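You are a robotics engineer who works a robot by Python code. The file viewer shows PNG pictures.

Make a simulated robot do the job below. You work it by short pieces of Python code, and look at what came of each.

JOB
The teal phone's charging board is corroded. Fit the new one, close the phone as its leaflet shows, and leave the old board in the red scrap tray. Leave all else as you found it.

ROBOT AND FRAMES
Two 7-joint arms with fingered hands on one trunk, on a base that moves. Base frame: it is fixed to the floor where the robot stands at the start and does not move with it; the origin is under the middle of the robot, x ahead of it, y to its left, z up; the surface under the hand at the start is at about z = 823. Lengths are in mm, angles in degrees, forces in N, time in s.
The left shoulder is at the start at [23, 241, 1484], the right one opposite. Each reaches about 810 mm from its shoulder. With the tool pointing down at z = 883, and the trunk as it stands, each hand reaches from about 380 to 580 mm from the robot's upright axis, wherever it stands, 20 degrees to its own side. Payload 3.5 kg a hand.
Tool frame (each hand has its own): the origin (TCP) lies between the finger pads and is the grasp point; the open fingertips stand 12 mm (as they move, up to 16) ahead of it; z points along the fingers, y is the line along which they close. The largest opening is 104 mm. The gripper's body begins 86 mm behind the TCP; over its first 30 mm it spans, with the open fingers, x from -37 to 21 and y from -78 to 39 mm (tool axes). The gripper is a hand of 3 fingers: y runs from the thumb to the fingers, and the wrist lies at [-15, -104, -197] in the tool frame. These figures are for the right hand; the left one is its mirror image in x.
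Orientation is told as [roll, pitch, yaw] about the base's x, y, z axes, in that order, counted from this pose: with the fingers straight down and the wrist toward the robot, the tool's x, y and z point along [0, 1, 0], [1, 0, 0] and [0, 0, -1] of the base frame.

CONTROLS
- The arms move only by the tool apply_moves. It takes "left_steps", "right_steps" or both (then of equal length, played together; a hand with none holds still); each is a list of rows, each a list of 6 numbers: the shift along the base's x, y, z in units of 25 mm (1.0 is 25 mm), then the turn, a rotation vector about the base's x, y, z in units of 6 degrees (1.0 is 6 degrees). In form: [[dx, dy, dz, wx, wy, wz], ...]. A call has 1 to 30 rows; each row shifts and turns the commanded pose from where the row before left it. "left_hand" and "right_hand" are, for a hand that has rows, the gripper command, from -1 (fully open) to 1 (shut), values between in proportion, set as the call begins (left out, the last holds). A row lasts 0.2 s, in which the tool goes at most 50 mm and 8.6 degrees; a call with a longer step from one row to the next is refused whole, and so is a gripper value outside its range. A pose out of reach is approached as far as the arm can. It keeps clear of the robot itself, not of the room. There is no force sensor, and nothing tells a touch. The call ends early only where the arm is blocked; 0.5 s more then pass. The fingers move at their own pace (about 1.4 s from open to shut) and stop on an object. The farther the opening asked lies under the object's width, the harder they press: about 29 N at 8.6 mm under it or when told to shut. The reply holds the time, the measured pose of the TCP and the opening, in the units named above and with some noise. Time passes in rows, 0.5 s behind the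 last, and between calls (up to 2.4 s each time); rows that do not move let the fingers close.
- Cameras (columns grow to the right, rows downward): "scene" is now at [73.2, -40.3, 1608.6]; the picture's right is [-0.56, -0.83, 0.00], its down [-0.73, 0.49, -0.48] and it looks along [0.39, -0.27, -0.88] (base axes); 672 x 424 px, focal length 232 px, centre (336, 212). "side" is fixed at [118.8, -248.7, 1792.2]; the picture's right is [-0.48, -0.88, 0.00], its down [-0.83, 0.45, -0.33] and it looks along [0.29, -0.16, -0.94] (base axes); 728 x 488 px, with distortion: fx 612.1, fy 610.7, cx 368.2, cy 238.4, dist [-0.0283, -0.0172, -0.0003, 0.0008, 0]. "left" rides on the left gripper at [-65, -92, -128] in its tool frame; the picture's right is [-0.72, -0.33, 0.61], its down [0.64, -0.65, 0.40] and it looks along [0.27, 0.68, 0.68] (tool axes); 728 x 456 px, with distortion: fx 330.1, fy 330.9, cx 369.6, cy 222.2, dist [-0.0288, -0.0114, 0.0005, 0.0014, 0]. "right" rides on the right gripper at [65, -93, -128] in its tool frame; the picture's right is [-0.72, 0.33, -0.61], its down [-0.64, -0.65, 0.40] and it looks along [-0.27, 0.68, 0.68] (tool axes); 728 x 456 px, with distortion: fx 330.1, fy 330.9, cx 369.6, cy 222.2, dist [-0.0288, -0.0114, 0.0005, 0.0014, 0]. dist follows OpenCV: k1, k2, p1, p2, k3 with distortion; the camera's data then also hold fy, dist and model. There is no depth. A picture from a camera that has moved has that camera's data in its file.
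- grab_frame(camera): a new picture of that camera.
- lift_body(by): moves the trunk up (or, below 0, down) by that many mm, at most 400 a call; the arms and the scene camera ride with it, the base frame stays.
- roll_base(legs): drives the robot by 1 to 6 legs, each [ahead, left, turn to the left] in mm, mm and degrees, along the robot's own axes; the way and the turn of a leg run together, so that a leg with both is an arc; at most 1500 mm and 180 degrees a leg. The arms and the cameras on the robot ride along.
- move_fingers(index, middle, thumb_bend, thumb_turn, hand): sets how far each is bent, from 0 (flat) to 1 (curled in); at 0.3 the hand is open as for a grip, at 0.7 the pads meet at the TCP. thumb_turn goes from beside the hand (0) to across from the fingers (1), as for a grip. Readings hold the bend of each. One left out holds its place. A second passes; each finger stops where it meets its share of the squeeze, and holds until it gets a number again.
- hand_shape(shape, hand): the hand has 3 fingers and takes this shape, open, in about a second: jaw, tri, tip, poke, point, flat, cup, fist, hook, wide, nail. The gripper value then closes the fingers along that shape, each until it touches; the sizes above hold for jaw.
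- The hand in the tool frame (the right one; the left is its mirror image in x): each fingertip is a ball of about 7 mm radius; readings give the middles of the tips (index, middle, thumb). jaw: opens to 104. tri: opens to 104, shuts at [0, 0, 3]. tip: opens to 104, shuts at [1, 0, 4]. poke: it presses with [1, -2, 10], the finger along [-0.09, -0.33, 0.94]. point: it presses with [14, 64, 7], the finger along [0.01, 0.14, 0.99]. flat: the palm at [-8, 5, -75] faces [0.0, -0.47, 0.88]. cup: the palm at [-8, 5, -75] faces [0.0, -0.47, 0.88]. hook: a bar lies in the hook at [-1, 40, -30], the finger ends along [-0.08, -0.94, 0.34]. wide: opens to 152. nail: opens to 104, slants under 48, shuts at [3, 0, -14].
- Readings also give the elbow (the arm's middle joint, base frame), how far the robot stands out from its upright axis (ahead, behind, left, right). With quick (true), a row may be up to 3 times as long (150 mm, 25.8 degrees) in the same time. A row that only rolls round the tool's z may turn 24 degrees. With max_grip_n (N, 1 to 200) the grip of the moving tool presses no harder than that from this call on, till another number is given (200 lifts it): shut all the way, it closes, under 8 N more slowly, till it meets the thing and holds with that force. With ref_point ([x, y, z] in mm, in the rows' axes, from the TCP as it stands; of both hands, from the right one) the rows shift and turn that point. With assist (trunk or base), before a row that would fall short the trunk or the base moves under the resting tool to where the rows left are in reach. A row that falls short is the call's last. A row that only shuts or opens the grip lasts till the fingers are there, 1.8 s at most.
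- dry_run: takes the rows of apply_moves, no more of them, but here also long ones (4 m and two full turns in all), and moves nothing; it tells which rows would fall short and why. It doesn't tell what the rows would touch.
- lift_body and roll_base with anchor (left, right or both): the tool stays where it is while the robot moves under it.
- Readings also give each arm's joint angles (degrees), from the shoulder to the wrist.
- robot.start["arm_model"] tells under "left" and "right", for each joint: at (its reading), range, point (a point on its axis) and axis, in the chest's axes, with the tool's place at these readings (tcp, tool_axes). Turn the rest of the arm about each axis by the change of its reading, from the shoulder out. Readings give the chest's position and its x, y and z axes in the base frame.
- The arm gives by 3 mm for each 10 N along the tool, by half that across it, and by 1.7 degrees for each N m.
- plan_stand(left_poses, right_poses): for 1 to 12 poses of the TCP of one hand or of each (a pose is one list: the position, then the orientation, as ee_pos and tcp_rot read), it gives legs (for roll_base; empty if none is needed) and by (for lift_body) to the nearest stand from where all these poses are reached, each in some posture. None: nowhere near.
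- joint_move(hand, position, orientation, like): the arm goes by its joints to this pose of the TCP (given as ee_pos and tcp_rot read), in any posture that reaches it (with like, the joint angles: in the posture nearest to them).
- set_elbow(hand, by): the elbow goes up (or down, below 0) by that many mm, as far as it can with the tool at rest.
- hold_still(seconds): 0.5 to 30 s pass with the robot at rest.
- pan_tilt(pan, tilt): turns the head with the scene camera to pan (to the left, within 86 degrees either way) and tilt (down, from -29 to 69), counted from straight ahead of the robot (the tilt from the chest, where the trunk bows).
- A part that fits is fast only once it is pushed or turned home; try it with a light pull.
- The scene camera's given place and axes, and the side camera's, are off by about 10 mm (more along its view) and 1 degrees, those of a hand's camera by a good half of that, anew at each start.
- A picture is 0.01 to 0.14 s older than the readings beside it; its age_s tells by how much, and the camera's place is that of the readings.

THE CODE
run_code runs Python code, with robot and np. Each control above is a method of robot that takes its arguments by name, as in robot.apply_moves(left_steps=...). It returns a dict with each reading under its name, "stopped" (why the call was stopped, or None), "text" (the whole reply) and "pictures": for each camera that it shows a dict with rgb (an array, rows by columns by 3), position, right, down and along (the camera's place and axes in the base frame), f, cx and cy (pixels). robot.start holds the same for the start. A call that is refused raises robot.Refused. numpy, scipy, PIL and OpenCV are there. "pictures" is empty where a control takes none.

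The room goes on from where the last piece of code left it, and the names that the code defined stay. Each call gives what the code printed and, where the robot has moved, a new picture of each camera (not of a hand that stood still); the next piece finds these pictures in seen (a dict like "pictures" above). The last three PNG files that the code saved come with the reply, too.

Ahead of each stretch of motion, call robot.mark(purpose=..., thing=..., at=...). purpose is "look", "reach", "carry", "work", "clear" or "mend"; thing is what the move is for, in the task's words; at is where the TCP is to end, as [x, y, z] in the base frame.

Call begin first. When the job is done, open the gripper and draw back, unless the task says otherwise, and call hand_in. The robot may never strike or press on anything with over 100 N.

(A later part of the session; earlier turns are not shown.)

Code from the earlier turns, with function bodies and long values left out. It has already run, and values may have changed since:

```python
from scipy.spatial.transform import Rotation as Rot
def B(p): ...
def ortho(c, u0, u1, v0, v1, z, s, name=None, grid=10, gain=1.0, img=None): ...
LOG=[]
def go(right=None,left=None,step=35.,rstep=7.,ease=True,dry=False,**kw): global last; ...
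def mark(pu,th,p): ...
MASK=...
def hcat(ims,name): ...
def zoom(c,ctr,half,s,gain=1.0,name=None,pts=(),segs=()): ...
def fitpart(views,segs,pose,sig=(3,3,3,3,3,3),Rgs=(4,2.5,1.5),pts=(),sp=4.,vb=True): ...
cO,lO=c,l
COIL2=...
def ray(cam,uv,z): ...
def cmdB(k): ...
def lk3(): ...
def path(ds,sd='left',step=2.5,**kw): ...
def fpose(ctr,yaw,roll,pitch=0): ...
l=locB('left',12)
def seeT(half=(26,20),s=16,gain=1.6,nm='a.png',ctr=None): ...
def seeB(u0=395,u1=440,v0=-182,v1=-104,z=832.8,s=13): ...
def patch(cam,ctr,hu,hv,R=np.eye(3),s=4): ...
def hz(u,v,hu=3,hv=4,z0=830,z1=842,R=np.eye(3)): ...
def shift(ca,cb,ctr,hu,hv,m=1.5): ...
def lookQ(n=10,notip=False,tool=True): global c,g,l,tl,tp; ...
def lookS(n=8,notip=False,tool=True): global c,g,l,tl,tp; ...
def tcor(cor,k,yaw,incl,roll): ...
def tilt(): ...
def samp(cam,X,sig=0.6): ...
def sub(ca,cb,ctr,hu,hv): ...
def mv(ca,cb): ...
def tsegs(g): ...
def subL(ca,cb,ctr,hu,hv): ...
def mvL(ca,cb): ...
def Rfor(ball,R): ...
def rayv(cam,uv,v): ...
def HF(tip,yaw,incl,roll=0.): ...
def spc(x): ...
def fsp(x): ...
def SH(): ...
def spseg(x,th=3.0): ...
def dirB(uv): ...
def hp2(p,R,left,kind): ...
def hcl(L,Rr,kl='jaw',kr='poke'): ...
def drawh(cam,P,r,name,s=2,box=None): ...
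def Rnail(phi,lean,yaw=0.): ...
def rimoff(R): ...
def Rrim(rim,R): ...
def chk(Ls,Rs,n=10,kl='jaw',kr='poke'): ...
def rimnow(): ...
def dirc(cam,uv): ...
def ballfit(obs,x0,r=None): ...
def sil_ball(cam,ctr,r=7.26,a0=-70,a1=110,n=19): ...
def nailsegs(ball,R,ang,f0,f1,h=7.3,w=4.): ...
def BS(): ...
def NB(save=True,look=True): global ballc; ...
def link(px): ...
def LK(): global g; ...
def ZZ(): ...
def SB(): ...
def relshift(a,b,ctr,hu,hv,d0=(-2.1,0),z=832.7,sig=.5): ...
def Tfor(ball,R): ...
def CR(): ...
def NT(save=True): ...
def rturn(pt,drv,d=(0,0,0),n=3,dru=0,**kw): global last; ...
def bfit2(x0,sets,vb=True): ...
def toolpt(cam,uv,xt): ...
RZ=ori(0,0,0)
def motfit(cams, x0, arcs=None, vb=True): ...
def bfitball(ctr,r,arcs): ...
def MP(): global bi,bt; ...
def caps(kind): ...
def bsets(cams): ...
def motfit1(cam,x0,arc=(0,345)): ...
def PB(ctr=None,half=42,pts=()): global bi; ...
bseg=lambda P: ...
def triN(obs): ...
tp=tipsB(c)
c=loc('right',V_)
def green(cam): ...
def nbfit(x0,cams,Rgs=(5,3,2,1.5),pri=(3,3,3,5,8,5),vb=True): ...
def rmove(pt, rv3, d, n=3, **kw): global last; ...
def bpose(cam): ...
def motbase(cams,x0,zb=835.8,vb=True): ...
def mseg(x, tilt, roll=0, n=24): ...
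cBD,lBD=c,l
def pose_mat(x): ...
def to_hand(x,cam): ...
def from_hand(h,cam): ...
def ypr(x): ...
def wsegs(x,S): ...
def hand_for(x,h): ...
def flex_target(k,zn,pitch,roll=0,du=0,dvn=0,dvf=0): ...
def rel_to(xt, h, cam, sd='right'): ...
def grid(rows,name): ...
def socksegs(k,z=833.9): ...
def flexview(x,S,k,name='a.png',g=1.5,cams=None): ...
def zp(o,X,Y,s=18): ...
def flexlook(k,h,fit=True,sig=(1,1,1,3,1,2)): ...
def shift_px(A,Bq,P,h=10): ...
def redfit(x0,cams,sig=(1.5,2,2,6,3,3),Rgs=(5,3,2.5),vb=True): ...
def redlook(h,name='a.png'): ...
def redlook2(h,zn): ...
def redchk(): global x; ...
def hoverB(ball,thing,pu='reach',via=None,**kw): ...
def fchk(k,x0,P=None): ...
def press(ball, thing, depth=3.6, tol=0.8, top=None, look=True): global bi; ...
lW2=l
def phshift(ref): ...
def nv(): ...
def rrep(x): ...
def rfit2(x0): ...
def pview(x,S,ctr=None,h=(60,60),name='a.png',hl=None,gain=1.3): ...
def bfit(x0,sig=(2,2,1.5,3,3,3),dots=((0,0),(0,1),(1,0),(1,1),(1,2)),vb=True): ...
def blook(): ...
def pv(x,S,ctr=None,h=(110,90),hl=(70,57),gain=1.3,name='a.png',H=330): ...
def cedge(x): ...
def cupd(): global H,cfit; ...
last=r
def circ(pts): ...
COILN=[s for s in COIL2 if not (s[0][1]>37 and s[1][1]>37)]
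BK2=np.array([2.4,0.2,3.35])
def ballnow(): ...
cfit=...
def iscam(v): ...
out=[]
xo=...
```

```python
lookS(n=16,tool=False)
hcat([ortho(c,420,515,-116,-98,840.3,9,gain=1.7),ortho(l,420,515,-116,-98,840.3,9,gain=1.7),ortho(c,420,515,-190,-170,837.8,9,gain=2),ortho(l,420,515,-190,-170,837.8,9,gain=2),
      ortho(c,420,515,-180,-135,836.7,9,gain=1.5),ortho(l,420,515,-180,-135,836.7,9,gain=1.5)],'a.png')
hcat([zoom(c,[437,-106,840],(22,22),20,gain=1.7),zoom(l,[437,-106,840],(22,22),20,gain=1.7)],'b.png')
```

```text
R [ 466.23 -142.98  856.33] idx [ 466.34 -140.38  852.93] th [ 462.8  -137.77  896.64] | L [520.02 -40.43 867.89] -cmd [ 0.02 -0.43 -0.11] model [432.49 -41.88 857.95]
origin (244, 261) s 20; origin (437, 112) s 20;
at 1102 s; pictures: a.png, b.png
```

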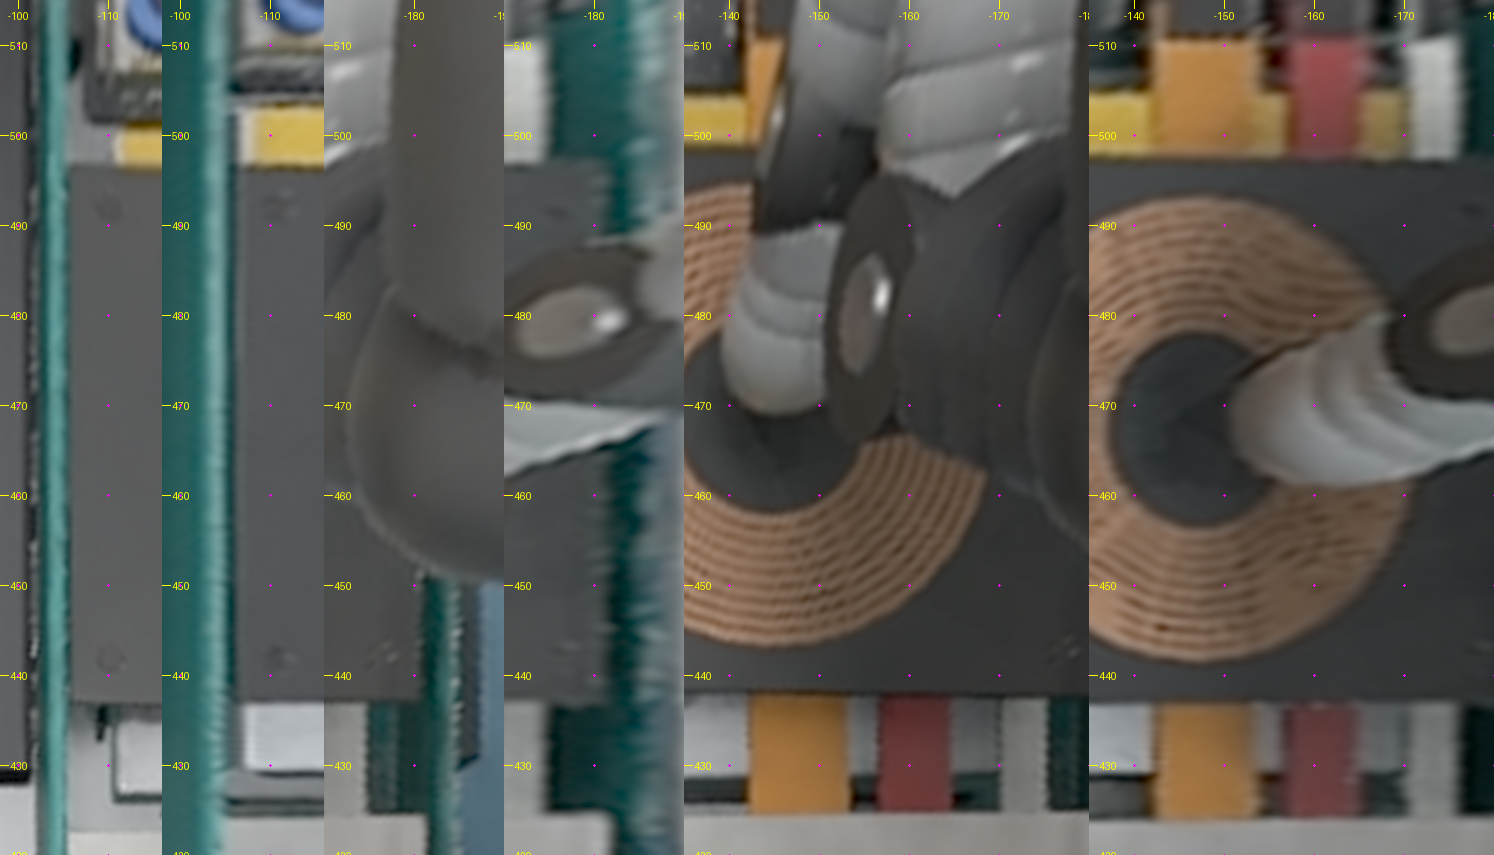

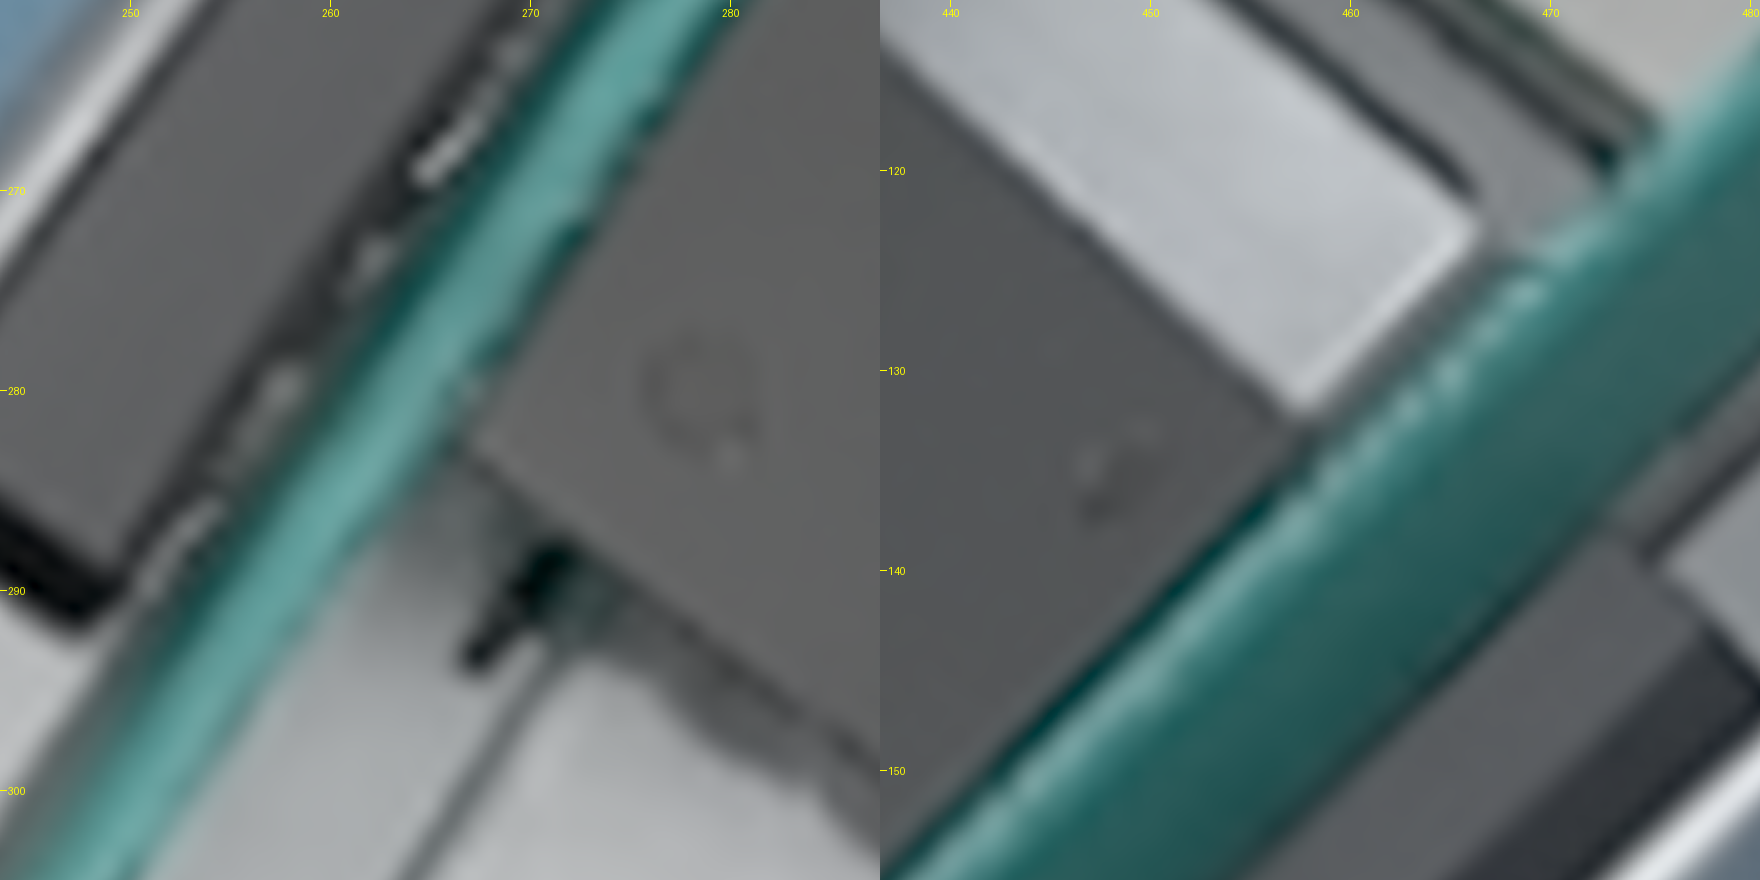

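```python
for P_ in [(516,-119,838),(533,-152,836),(398,-106,838),(533,-168,835),(429,-95,833),(455,-104,840),(470,-183,840)]:
    print(P_,shift_px(lW2,l,P_))
# wall fit (outer+inner top edges) now and originally
WS=[((u0,v,0),(u1,v,0)) for v in (40.1,37.7,-37.7,-40.1) for u0,u1 in ((-72,-45),(35,70))]
for nm,vs in (('now',[(c,MASK['right']),(l,MASK['left'])]),('orig',[(cO,MASK['right']),(lO,MASK['left'])]),('BD',[(cBD,MASK['right']),(lBD,MASK['left'])])):
    print(nm); xw=fitpart(vs,WS,[478.7,-143.1,840.4,0,0,0],sig=(.01,1,.5,.3,.3,1),Rgs=(1.5,1.2))
hcat([ortho(cO,420,515,-116,-98,840.3,9,gain=1.7),ortho(lO,420,515,-116,-98,840.3,9,gain=1.7),ortho(lO,420,515,-190,-170,837.7,9,gain=2),ortho(cO,420,515,-190,-170,840.3,9,gain=2),ortho(cBD,420,515,-116,-98,840.3,9,gain=1.7),ortho(cBD,420,515,-190,-170,840.3,9,gain=2),ortho(c,420,515,-190,-170,840.3,9,gain=2)],'a.png')
```

```text
(516, -119, 838) (array([-0.6,  0.4]), 0.95)
(533, -152, 836) (array([ 0.2, -0.6]), 0.91)
(398, -106, 838) (array([0. , 0.4]), 0.61)
(533, -168, 835) (array([-0.4,  0.2]), 0.98)
(429, -95, 833) (array([ 0.2, -0.2]), 1.0)
(455, -104, 840) (array([4.4, 3. ]), 0.54)
(470, -183, 840) (array([ 5. , -4.6]), 0.35)
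now
pose [ 478.7  -143.37  839.92   -0.1    -0.05    0.12] n [30, 37] med 0.19 sd [0.01 0.06 0.09 0.09 0.09 0.06]
orig
pose [ 478.7  -143.15  839.74    0.24    0.16    0.05] n [51, 40] med 0.30 sd [0.01 0.04 0.06 0.08 0.06 0.04]
BD
pose [ 478.7  -142.8   840.56    1.05    0.12    0.12] n [33, 44] med 0.21 sd [0.01 0.04 0.07 0.08 0.07 0.04]
at 1102 s; pictures: a.png
```

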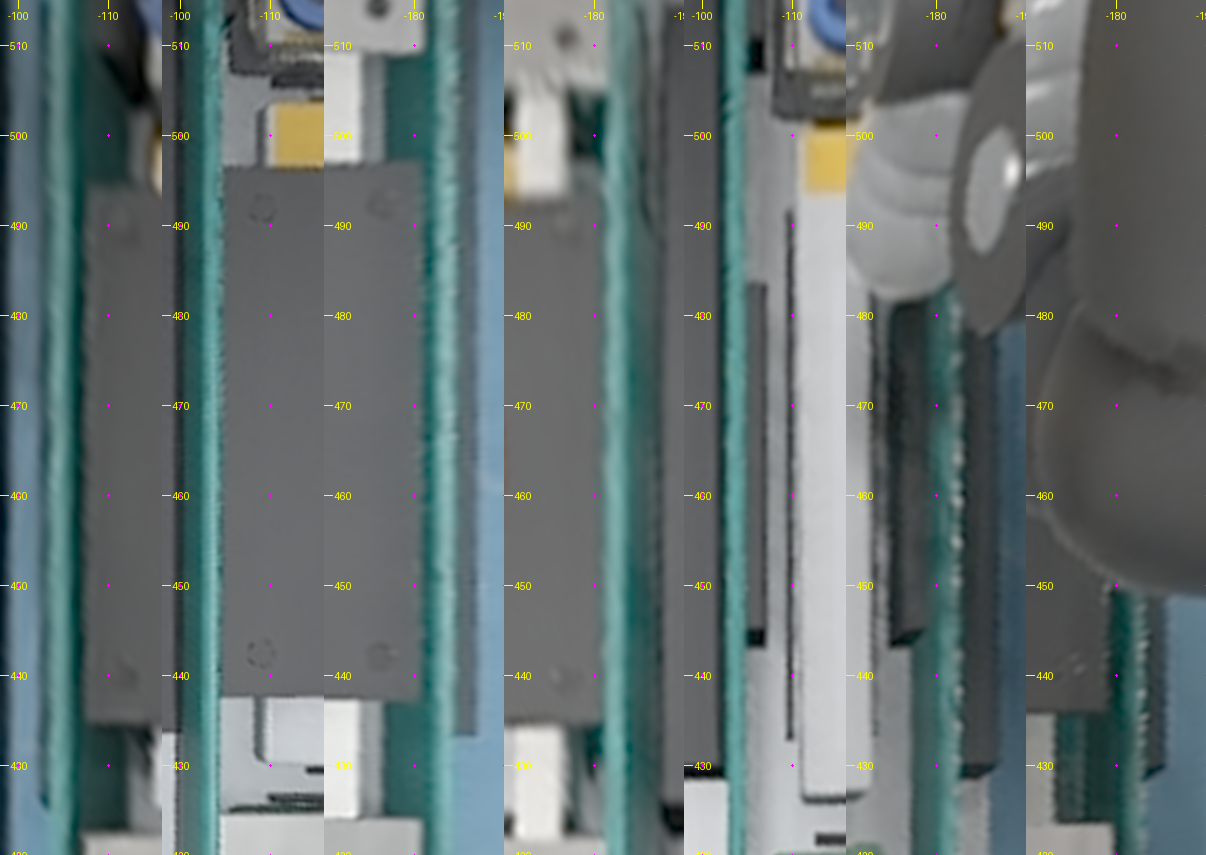

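```python
d=np.array([466.6,-111.5,850.0])-ballnow(); mark('mend','coil',c['tcp']+d)
r=path([d*[.8,.85,.2],d*[.2,.15,.8]],sd='right',step=9)
PB(ctr=[467,-112,840],half=45); print(ballnow())
```

```text
right t 1103.5 bench [ 466.08 -114.11  853.9 ] [ 0.    0.   -0.38] w 0.1 tips [[2.6, 0.1, 3.4], [-8.4, -3.9, -46.0], [5.2, -3.5, -40.3]] bend [0.71, 0.93, 1.0, 1.0] stop None []
R [ 465.6  -114.86  854.82] idx [ 465.72 -112.25  851.42] th [ 462.18 -109.66  895.13] | L [520.   -40.78 867.64] -cmd [-0.   -0.78 -0.36] model [432.46 -42.23 857.72]
ball(model) [ 466.52 -113.4   851.2 ] read [ 465.7 -112.3  851.4] R-cmd [-1.05  2.66  1.75]
origin (373, 120) s 8.88888888888889; origin (300, 230) s 8.88888888888889; [ 465.81 -112.46  851.47]
at 1104 s; pictures: scene, right, side, a.png
```

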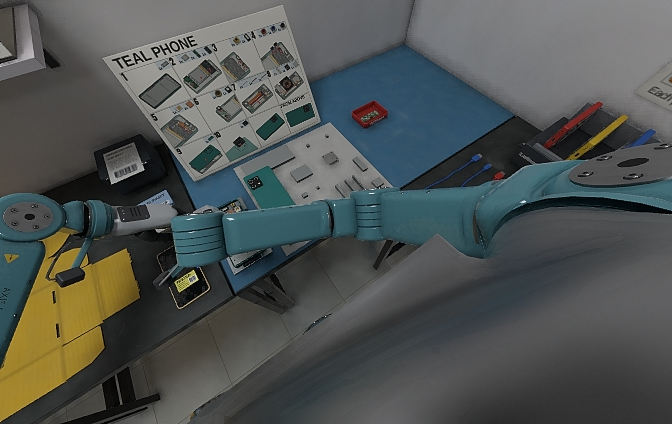

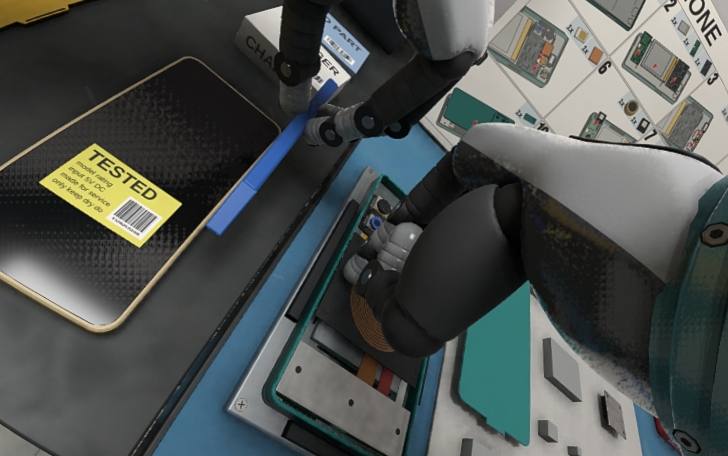

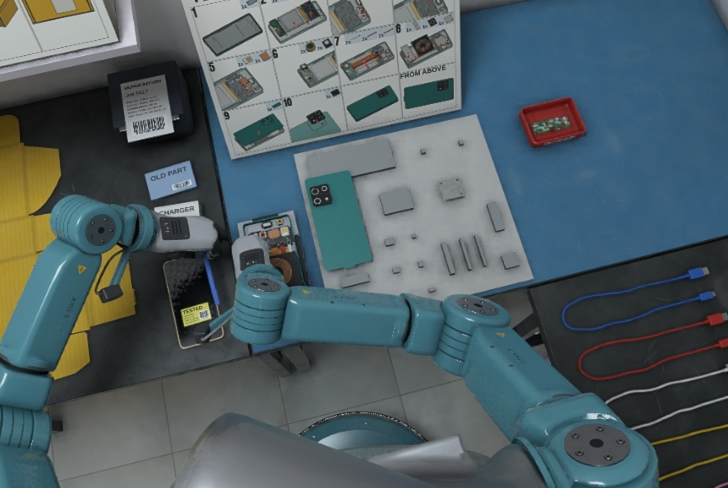

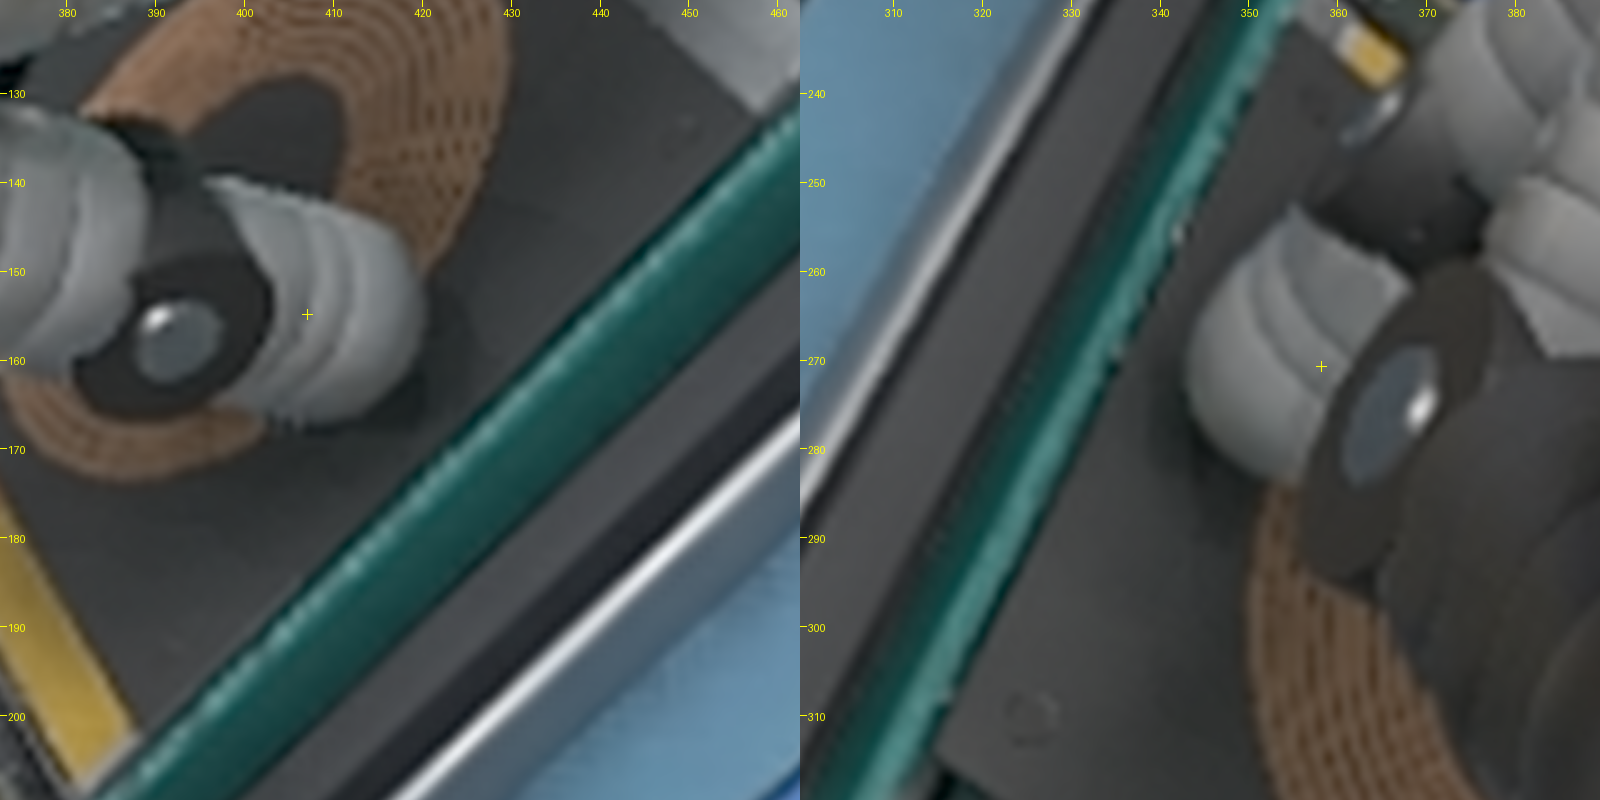

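```python
r=path([(0.3,1,-1.9)],sd='right',step=1.)
lookS(tool=False); b=ballnow(); print(b,(c['tcp']-cmdB('right')[0]).round(2))
dz=846.7-b[2]; print(dz)
dz=max(dz,-1.8)
r=path([(0.8,-4,dz)],sd='right',step=1.1)
PB(ctr=[467,-112,840],half=45); print(ballnow())
cfit=fitpart([(c,MASK['right']),(l,MASK['left'])],COILN,cfit+[0,-.1,-.7,-1,0,0],sig=(2,2,2,2,2,2),Rgs=(4,2.5,1.5)); print(ypr(cfit)); cedge(cfit)
pv(cfit,COIL2,gain=1.7,hl=(90,74),h=(110,100),H=380,name='b.png')
```

```text
right t 1104.8 bench [ 466.92 -113.78  850.9 ] [ 0.    0.   -0.38] w 0.1 tips [[2.3, -3.0, 2.2], [-8.4, -3.9, -46.0], [5.2, -3.5, -40.3]] bend [0.71, 0.93, 1.0, 1.0] stop None []
R [ 467.04 -114.48  851.26] idx [ 464.04 -112.15  849.07] th [ 463.7  -109.28  891.57] | L [519.95 -40.71 867.57] -cmd [-0.05 -0.71 -0.43] model [432.41 -42.18 857.67]
[ 467.24 -112.07  847.91] [0.08 2.04 0.09]
-1.2108470086631087
right t 1106.1 bench [ 467.87 -117.77  848.6 ] [ 0.    0.   -0.38] w 0.1 tips [[1.6, 0.7, 2.5], [-8.4, -3.9, -46.0], [5.2, -3.5, -40.3]] bend [0.71, 0.93, 1.0, 1.0] stop None []
R [ 468.25 -118.68  849.52] idx [ 468.96 -117.08  847.02] th [ 464.86 -113.45  889.83] | L [519.95 -40.72 867.55] -cmd [-0.05 -0.72 -0.45] model [432.42 -42.18 857.63]
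ball(model) [ 469.17 -117.22  845.9 ] read [ 469.  -117.1  847. ] R-cmd [ 0.49  1.84 -0.44]
origin (373, 120) s 8.88888888888889; origin (298, 227) s 8.88888888888889; [ 468.46 -116.28  846.17]
pose [ 465.54 -144.08  837.86   -0.53   -0.73    0.22] n [30, 117] med 0.18 sd [0.04 0.12 0.11 0.13 0.19 0.12]
[ 0.22 -0.73 -0.53]
bottom corners [[435.65, -181.46, 836.32], [495.74, -181.23, 837.09], [435.37, -106.96, 835.64], [495.46, -106.73, 836.4]]
origin (311, 67) s 5.135135135135135; origin (272, 208) s 3.8;
at 1106 s; pictures: scene, right, side, a.png, b.png
```

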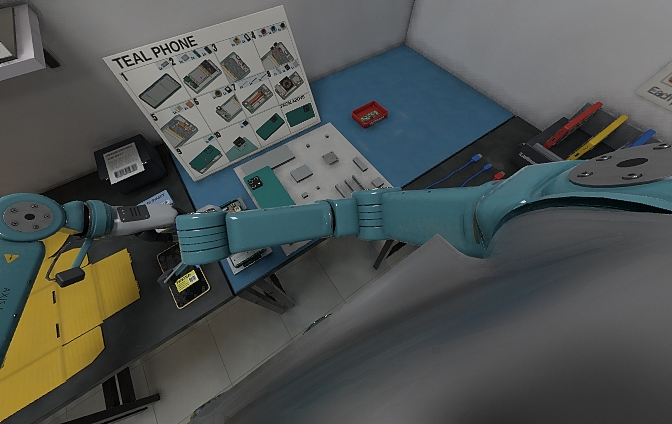

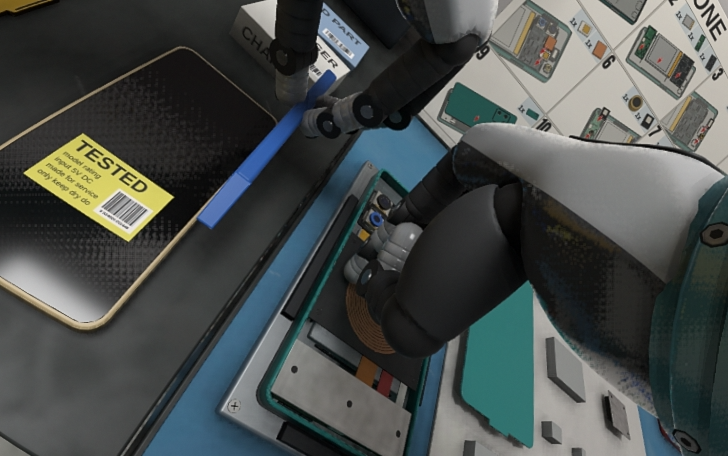

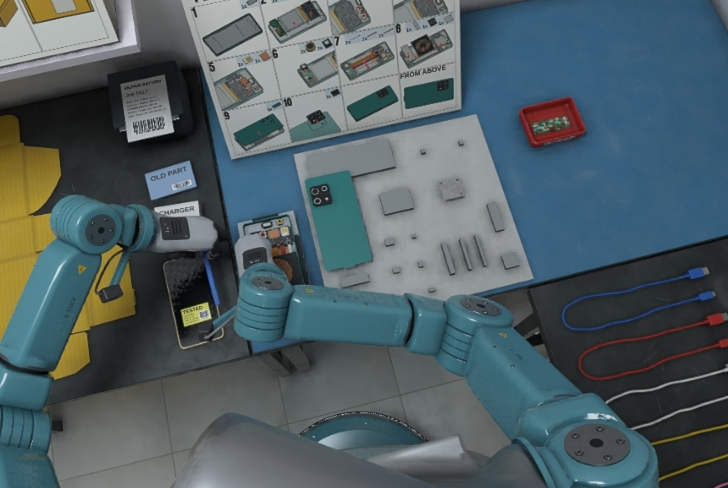

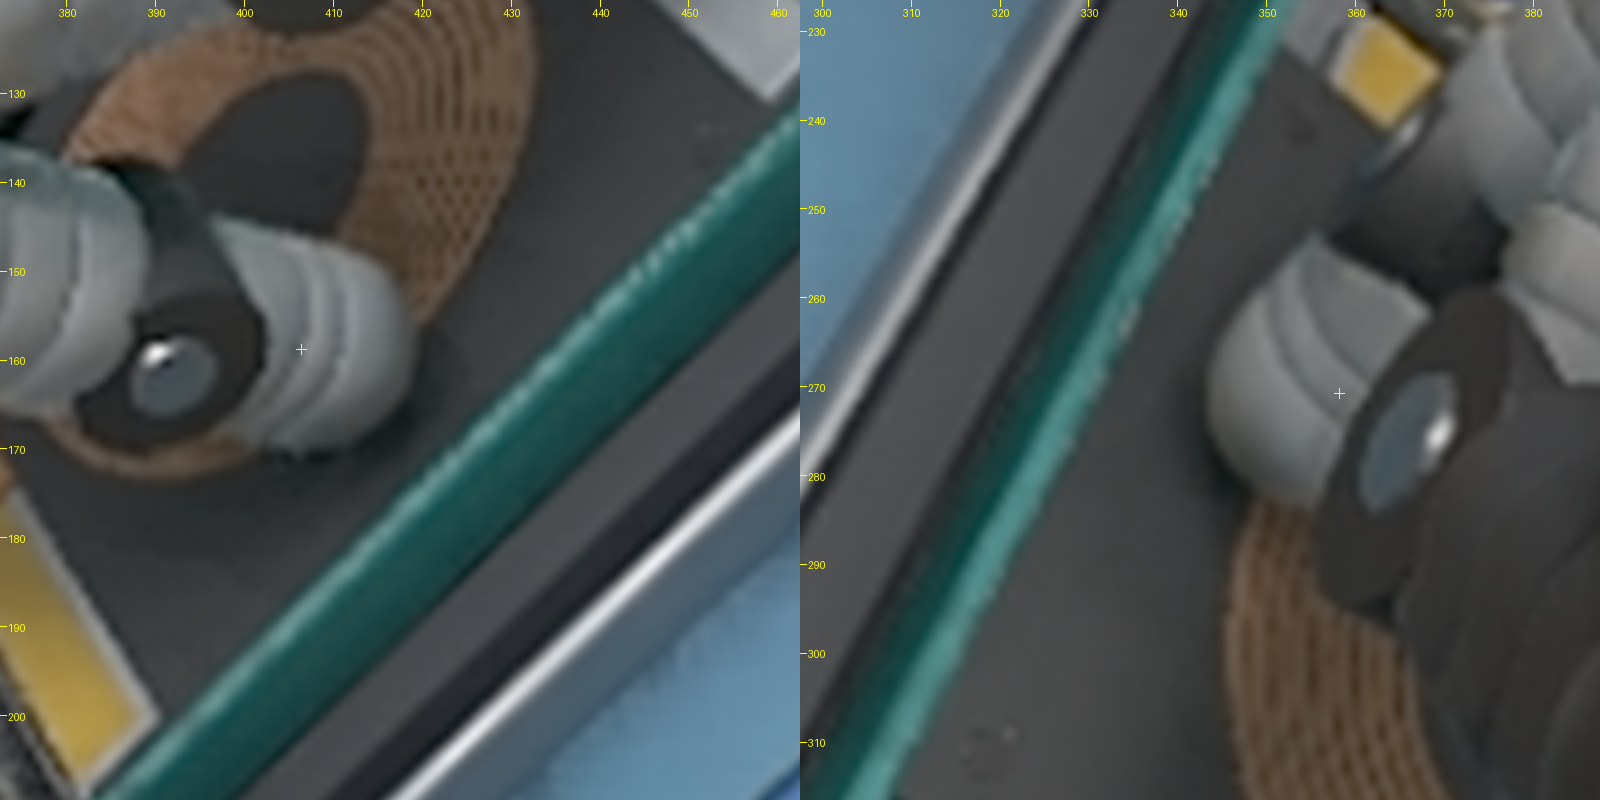

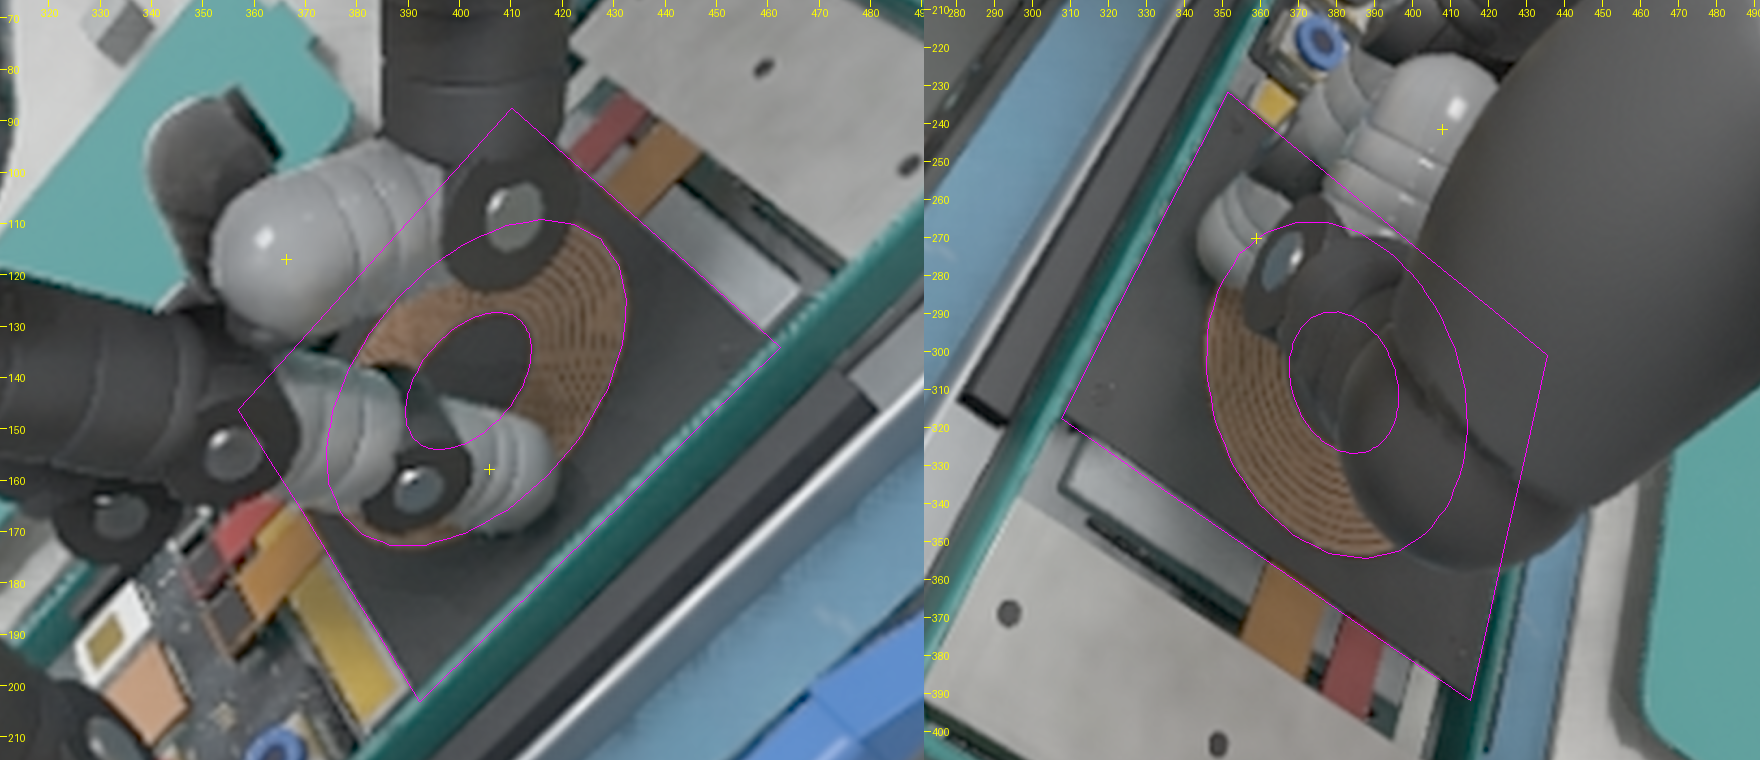

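```python
RQ=Rot.from_euler('y',15,degrees=True).as_matrix()@RZ; print(RQ.round(2))
p0,Rr0=cmdB('right')
Tt=np.array([429.9,-135,848.])-RQ@BK2-np.array([0,2.2,0]); mark('mend','coil',Tt)
Rm=Rot.from_euler('y',9,degrees=True).as_matrix()@RZ
chk([cmdB('left')]*3,[cmdB('right'),(np.array([445,-131,855.]),Rm),(Tt,RQ)],4,'jaw','poke')
r=go(right=[(p0+[-1,-1,4],Rr0),(np.array([445,-131,855.]),Rm),(Tt+[1,0,2],RQ),(Tt,RQ)],step=12)
PB(ctr=[432,-135,838],half=45); print(ballnow())
cfit=fitpart([(c,MASK['right']),(l,MASK['left'])],COILN,cfit,sig=(2,2,2,2,2,2),Rgs=(4,2.5,1.5)); print(ypr(cfit)); cedge(cfit)
```

```text
[[ 0.    0.97 -0.26]
 [ 1.    0.    0.  ]
 [ 0.   -0.26 -0.97]]
[(18, 839, 856), (22, 840, 856), (27, 842, 856), (31, 844, 856), (31, 844, 856), (34, 843, 856), (38, 841, 856), (41, 840, 856)]
right t 1107.7 bench [ 429.37 -136.44  851.1 ] [-0.1  14.8  -0.28] w 0.1 tips [[1.6, 0.7, 2.5], [-8.4, -3.9, -46.0], [5.2, -3.5, -40.3]] bend [0.71, 0.93, 1.0, 1.0] stop None []
R [ 430.21 -136.97  852.43] idx [ 430.25 -135.38  849.83] th [ 437.27 -131.63  892.25] | L [520.17 -40.51 867.69] -cmd [ 0.17 -0.51 -0.31] model [432.63 -41.98 857.81]
ball(model) [ 430.16 -135.53  848.69] read [ 430.3 -135.4  849.8] R-cmd [-0.36  2.63  1.15]
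origin (398, 64) s 8.88888888888889; origin (305, 225) s 8.88888888888889; [ 429.55 -134.58  849.14]
pose [ 465.54 -143.16  838.44   -0.61   -0.26    0.15] n [48, 137] med 0.17 sd [0.03 0.08 0.08 0.12 0.15 0.12]
[ 0.15 -0.26 -0.61]
bottom corners [[435.6, -180.51, 837.2], [495.69, -180.35, 837.47], [435.4, -106.01, 836.41], [495.5, -105.85, 836.67]]
at 1108 s; pictures: scene, right, side, a.png
```

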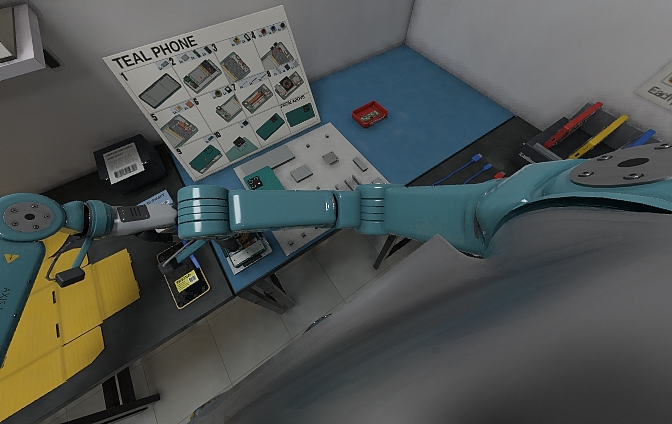

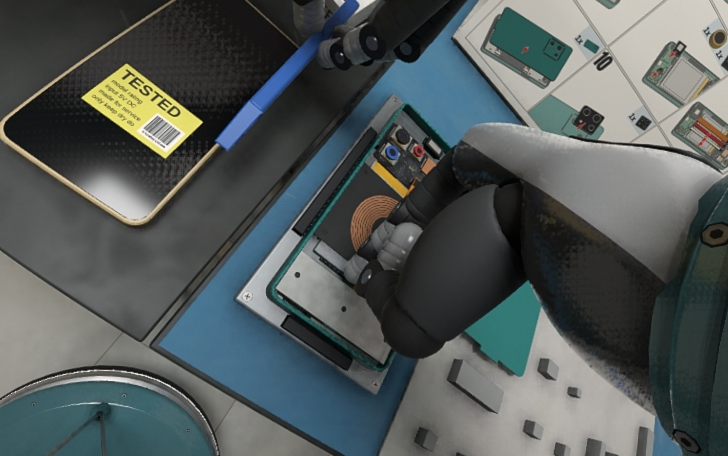

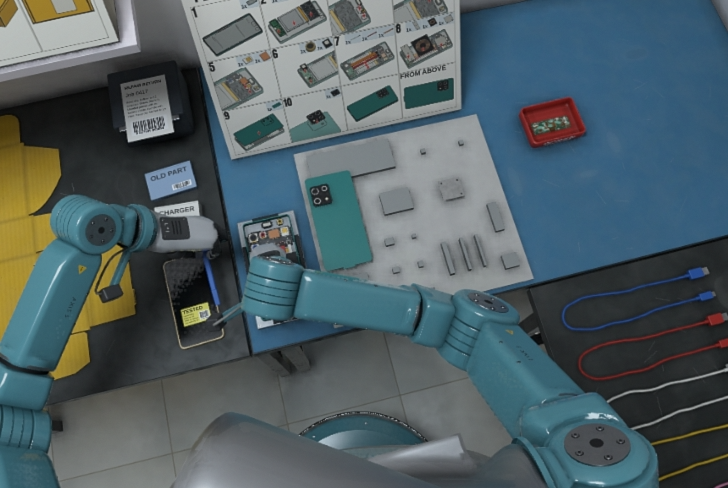

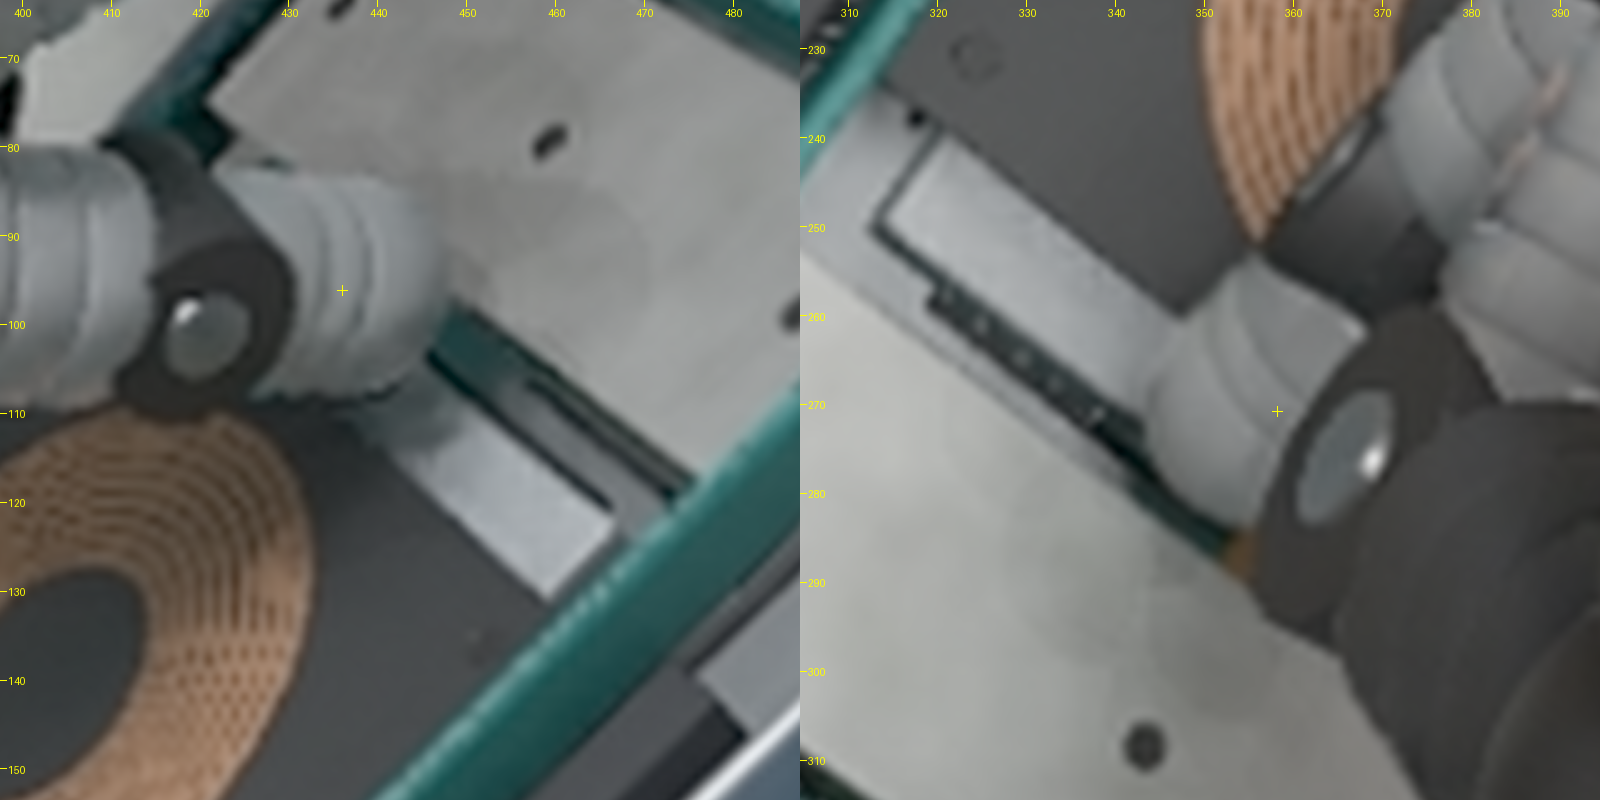

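```python
r=path([(0,0,-2.5),(0.1,0,-2.4)],sd='right',step=2.5)
lookS(tool=False); b=ballnow(); print(b,(c['tcp']-cmdB('right')[0]).round(2))
dz=float(np.clip(843.4-b[2],-1.2,.6)); du=437.3-4.7-b[0]; print(du,dz)
r=path([(du*.25,0,dz),(du*.75,0,0)],sd='right',step=1.1)
PB(ctr=[432,-135,838],half=45); print(ballnow())
cfit=fitpart([(c,MASK['right']),(l,MASK['left'])],COILN,cfit+[1,0,0,0,0,0],sig=(2,2,2,2,2,2),Rgs=(4,2.5,1.5)); print(ypr(cfit)); cedge(cfit)
```

```text
right t 1108.3 bench [ 431.73 -135.61  846.9 ] [-0.1  14.9  -0.38] w 0.1 tips [[3.1, -0.4, 2.1], [-8.4, -3.9, -46.0], [5.2, -3.5, -40.3]] bend [0.71, 0.93, 1.0, 1.0] stop None []
R [ 430.25 -136.63  848.  ] idx [ 429.34 -133.53  846.07] th [ 437.31 -131.38  887.83] | L [520.01 -40.43 867.9 ] -cmd [ 0.01 -0.43 -0.1 ] model [432.48 -41.91 858.  ]
[ 429.59 -134.23  844.71] [-0.42  2.97  1.61]
3.0058582499472095 -1.2
right t 1109.6 bench [ 434.86 -137.67  844.9 ] [-0.1  14.9  -0.38] w 0.1 tips [[3.0, -1.9, 1.5], [-8.4, -3.9, -46.0], [5.2, -3.5, -40.3]] bend [0.71, 0.93, 1.0, 1.0] stop None []
R [ 434.04 -137.19  846.78] idx [ 431.83 -134.18  845.82] th [ 441.18 -131.94  886.59] | L [519.97 -40.49 867.92] -cmd [-0.03 -0.49 -0.08] model [432.43 -41.96 858.01]
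ball(model) [ 433.98 -135.74  843.05] read [ 431.8 -134.2  845.8] R-cmd [0.36 2.41 1.59]
origin (398, 64) s 8.88888888888889; origin (306, 229) s 8.88888888888889; [ 433.37 -134.8   843.49]
pose [ 465.48 -142.8   838.78   -0.36    0.03   -0.09] n [45, 135] med 0.14 sd [0.03 0.07 0.07 0.13 0.15 0.11]
[-0.09  0.03 -0.36]
bottom corners [[435.37, -180.01, 837.53], [495.47, -180.1, 837.5], [435.49, -105.51, 837.06], [495.59, -105.61, 837.03]]
at 1110 s; pictures: scene, right, side, a.png
```

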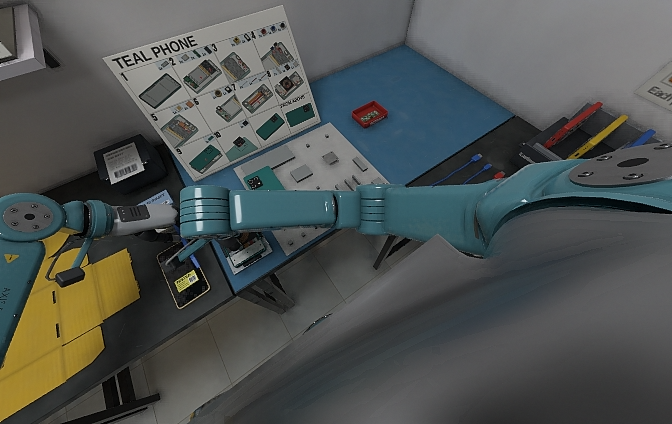

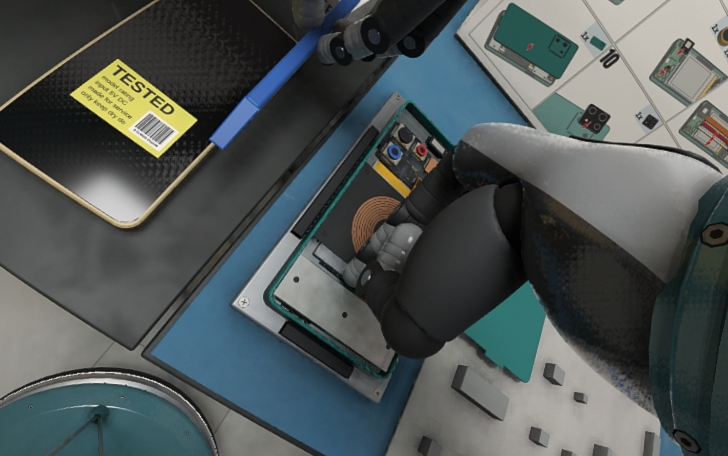

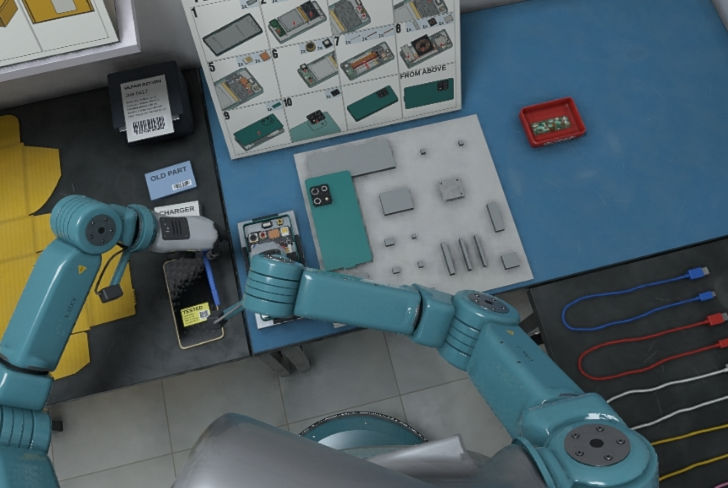

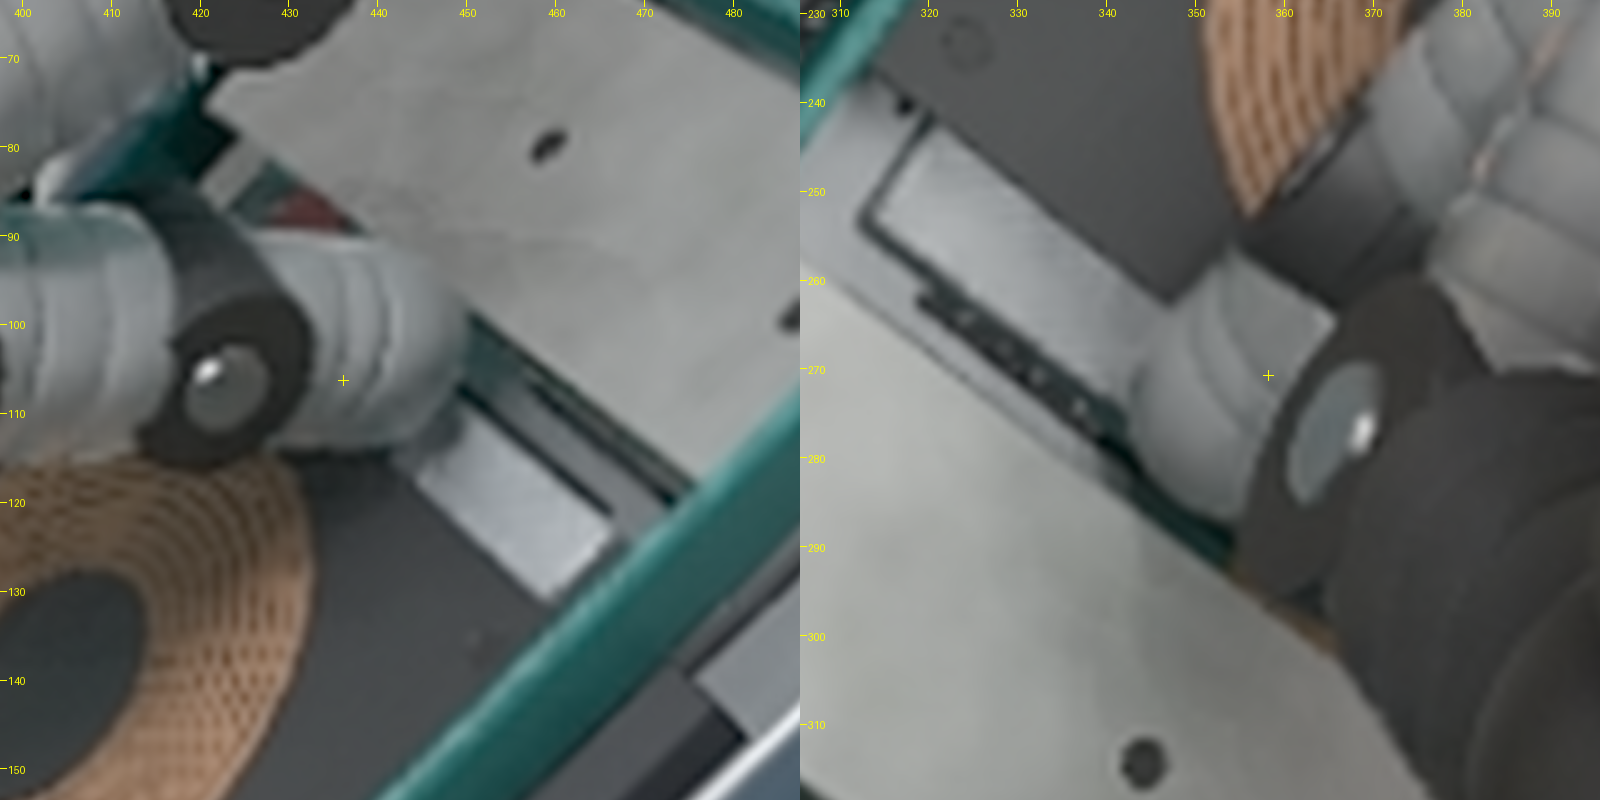

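```python
def rayv(cam,uv,v):
    a=np.array(ray(cam,uv,838.)); b=np.array(ray(cam,uv,850.)); t=(v-a[1])/(b[1]-a[1]); return a+(b-a)*t
lookS(n=16,tool=False)
zoom(l,[433,-134,841],(22,20),22,gain=2.4,name='a.png',segs=[((435.45,-120,837.8),(435.45,-150,837.8)),((435.45,-120,836.8),(435.45,-150,836.8))],pts=[tp[0]])
for uv in [(441,114),(441,115.5),(426,114),(437,102.5)]:
    print(uv,rayv(l,uv,-130.5).round(1),rayv(l,uv,-134.2).round(1))
print(last['right_fingertips'],c['r']['right_fingertips'],c['r']['right_bend'])
```

```text
R [ 434.04 -137.2   846.78] idx [ 431.83 -134.19  845.82] th [ 441.18 -131.95  886.59] | L [519.97 -40.5  867.92] -cmd [-0.03 -0.5  -0.08] model [432.43 -41.97 858.01]
origin (418, 88) s 22; (441, 114) [ 435.3 -130.5  840. ] [ 435.1 -134.2  837. ]
(441, 115.5) [ 435.9 -130.5  839.2] [ 435.7 -134.2  836.1]
(426, 114) [ 441.8 -130.5  848.9] [ 441.7 -134.2  846. ]
(437, 102.5) [ 432.4 -130.5  848.8] [ 432.1 -134.2  845.9]
Traceback (most recent call last):
  File "code901", line 7, in <module>
    print(last['right_fingertips'],c['r']['right_fingertips'],c['r']['right_bend'])
                                   ~~~~~~^^^^^^^^^^^^^^^^^^^^
KeyError: 'right_fingertips'
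at 1110 s; pictures: a.png
```

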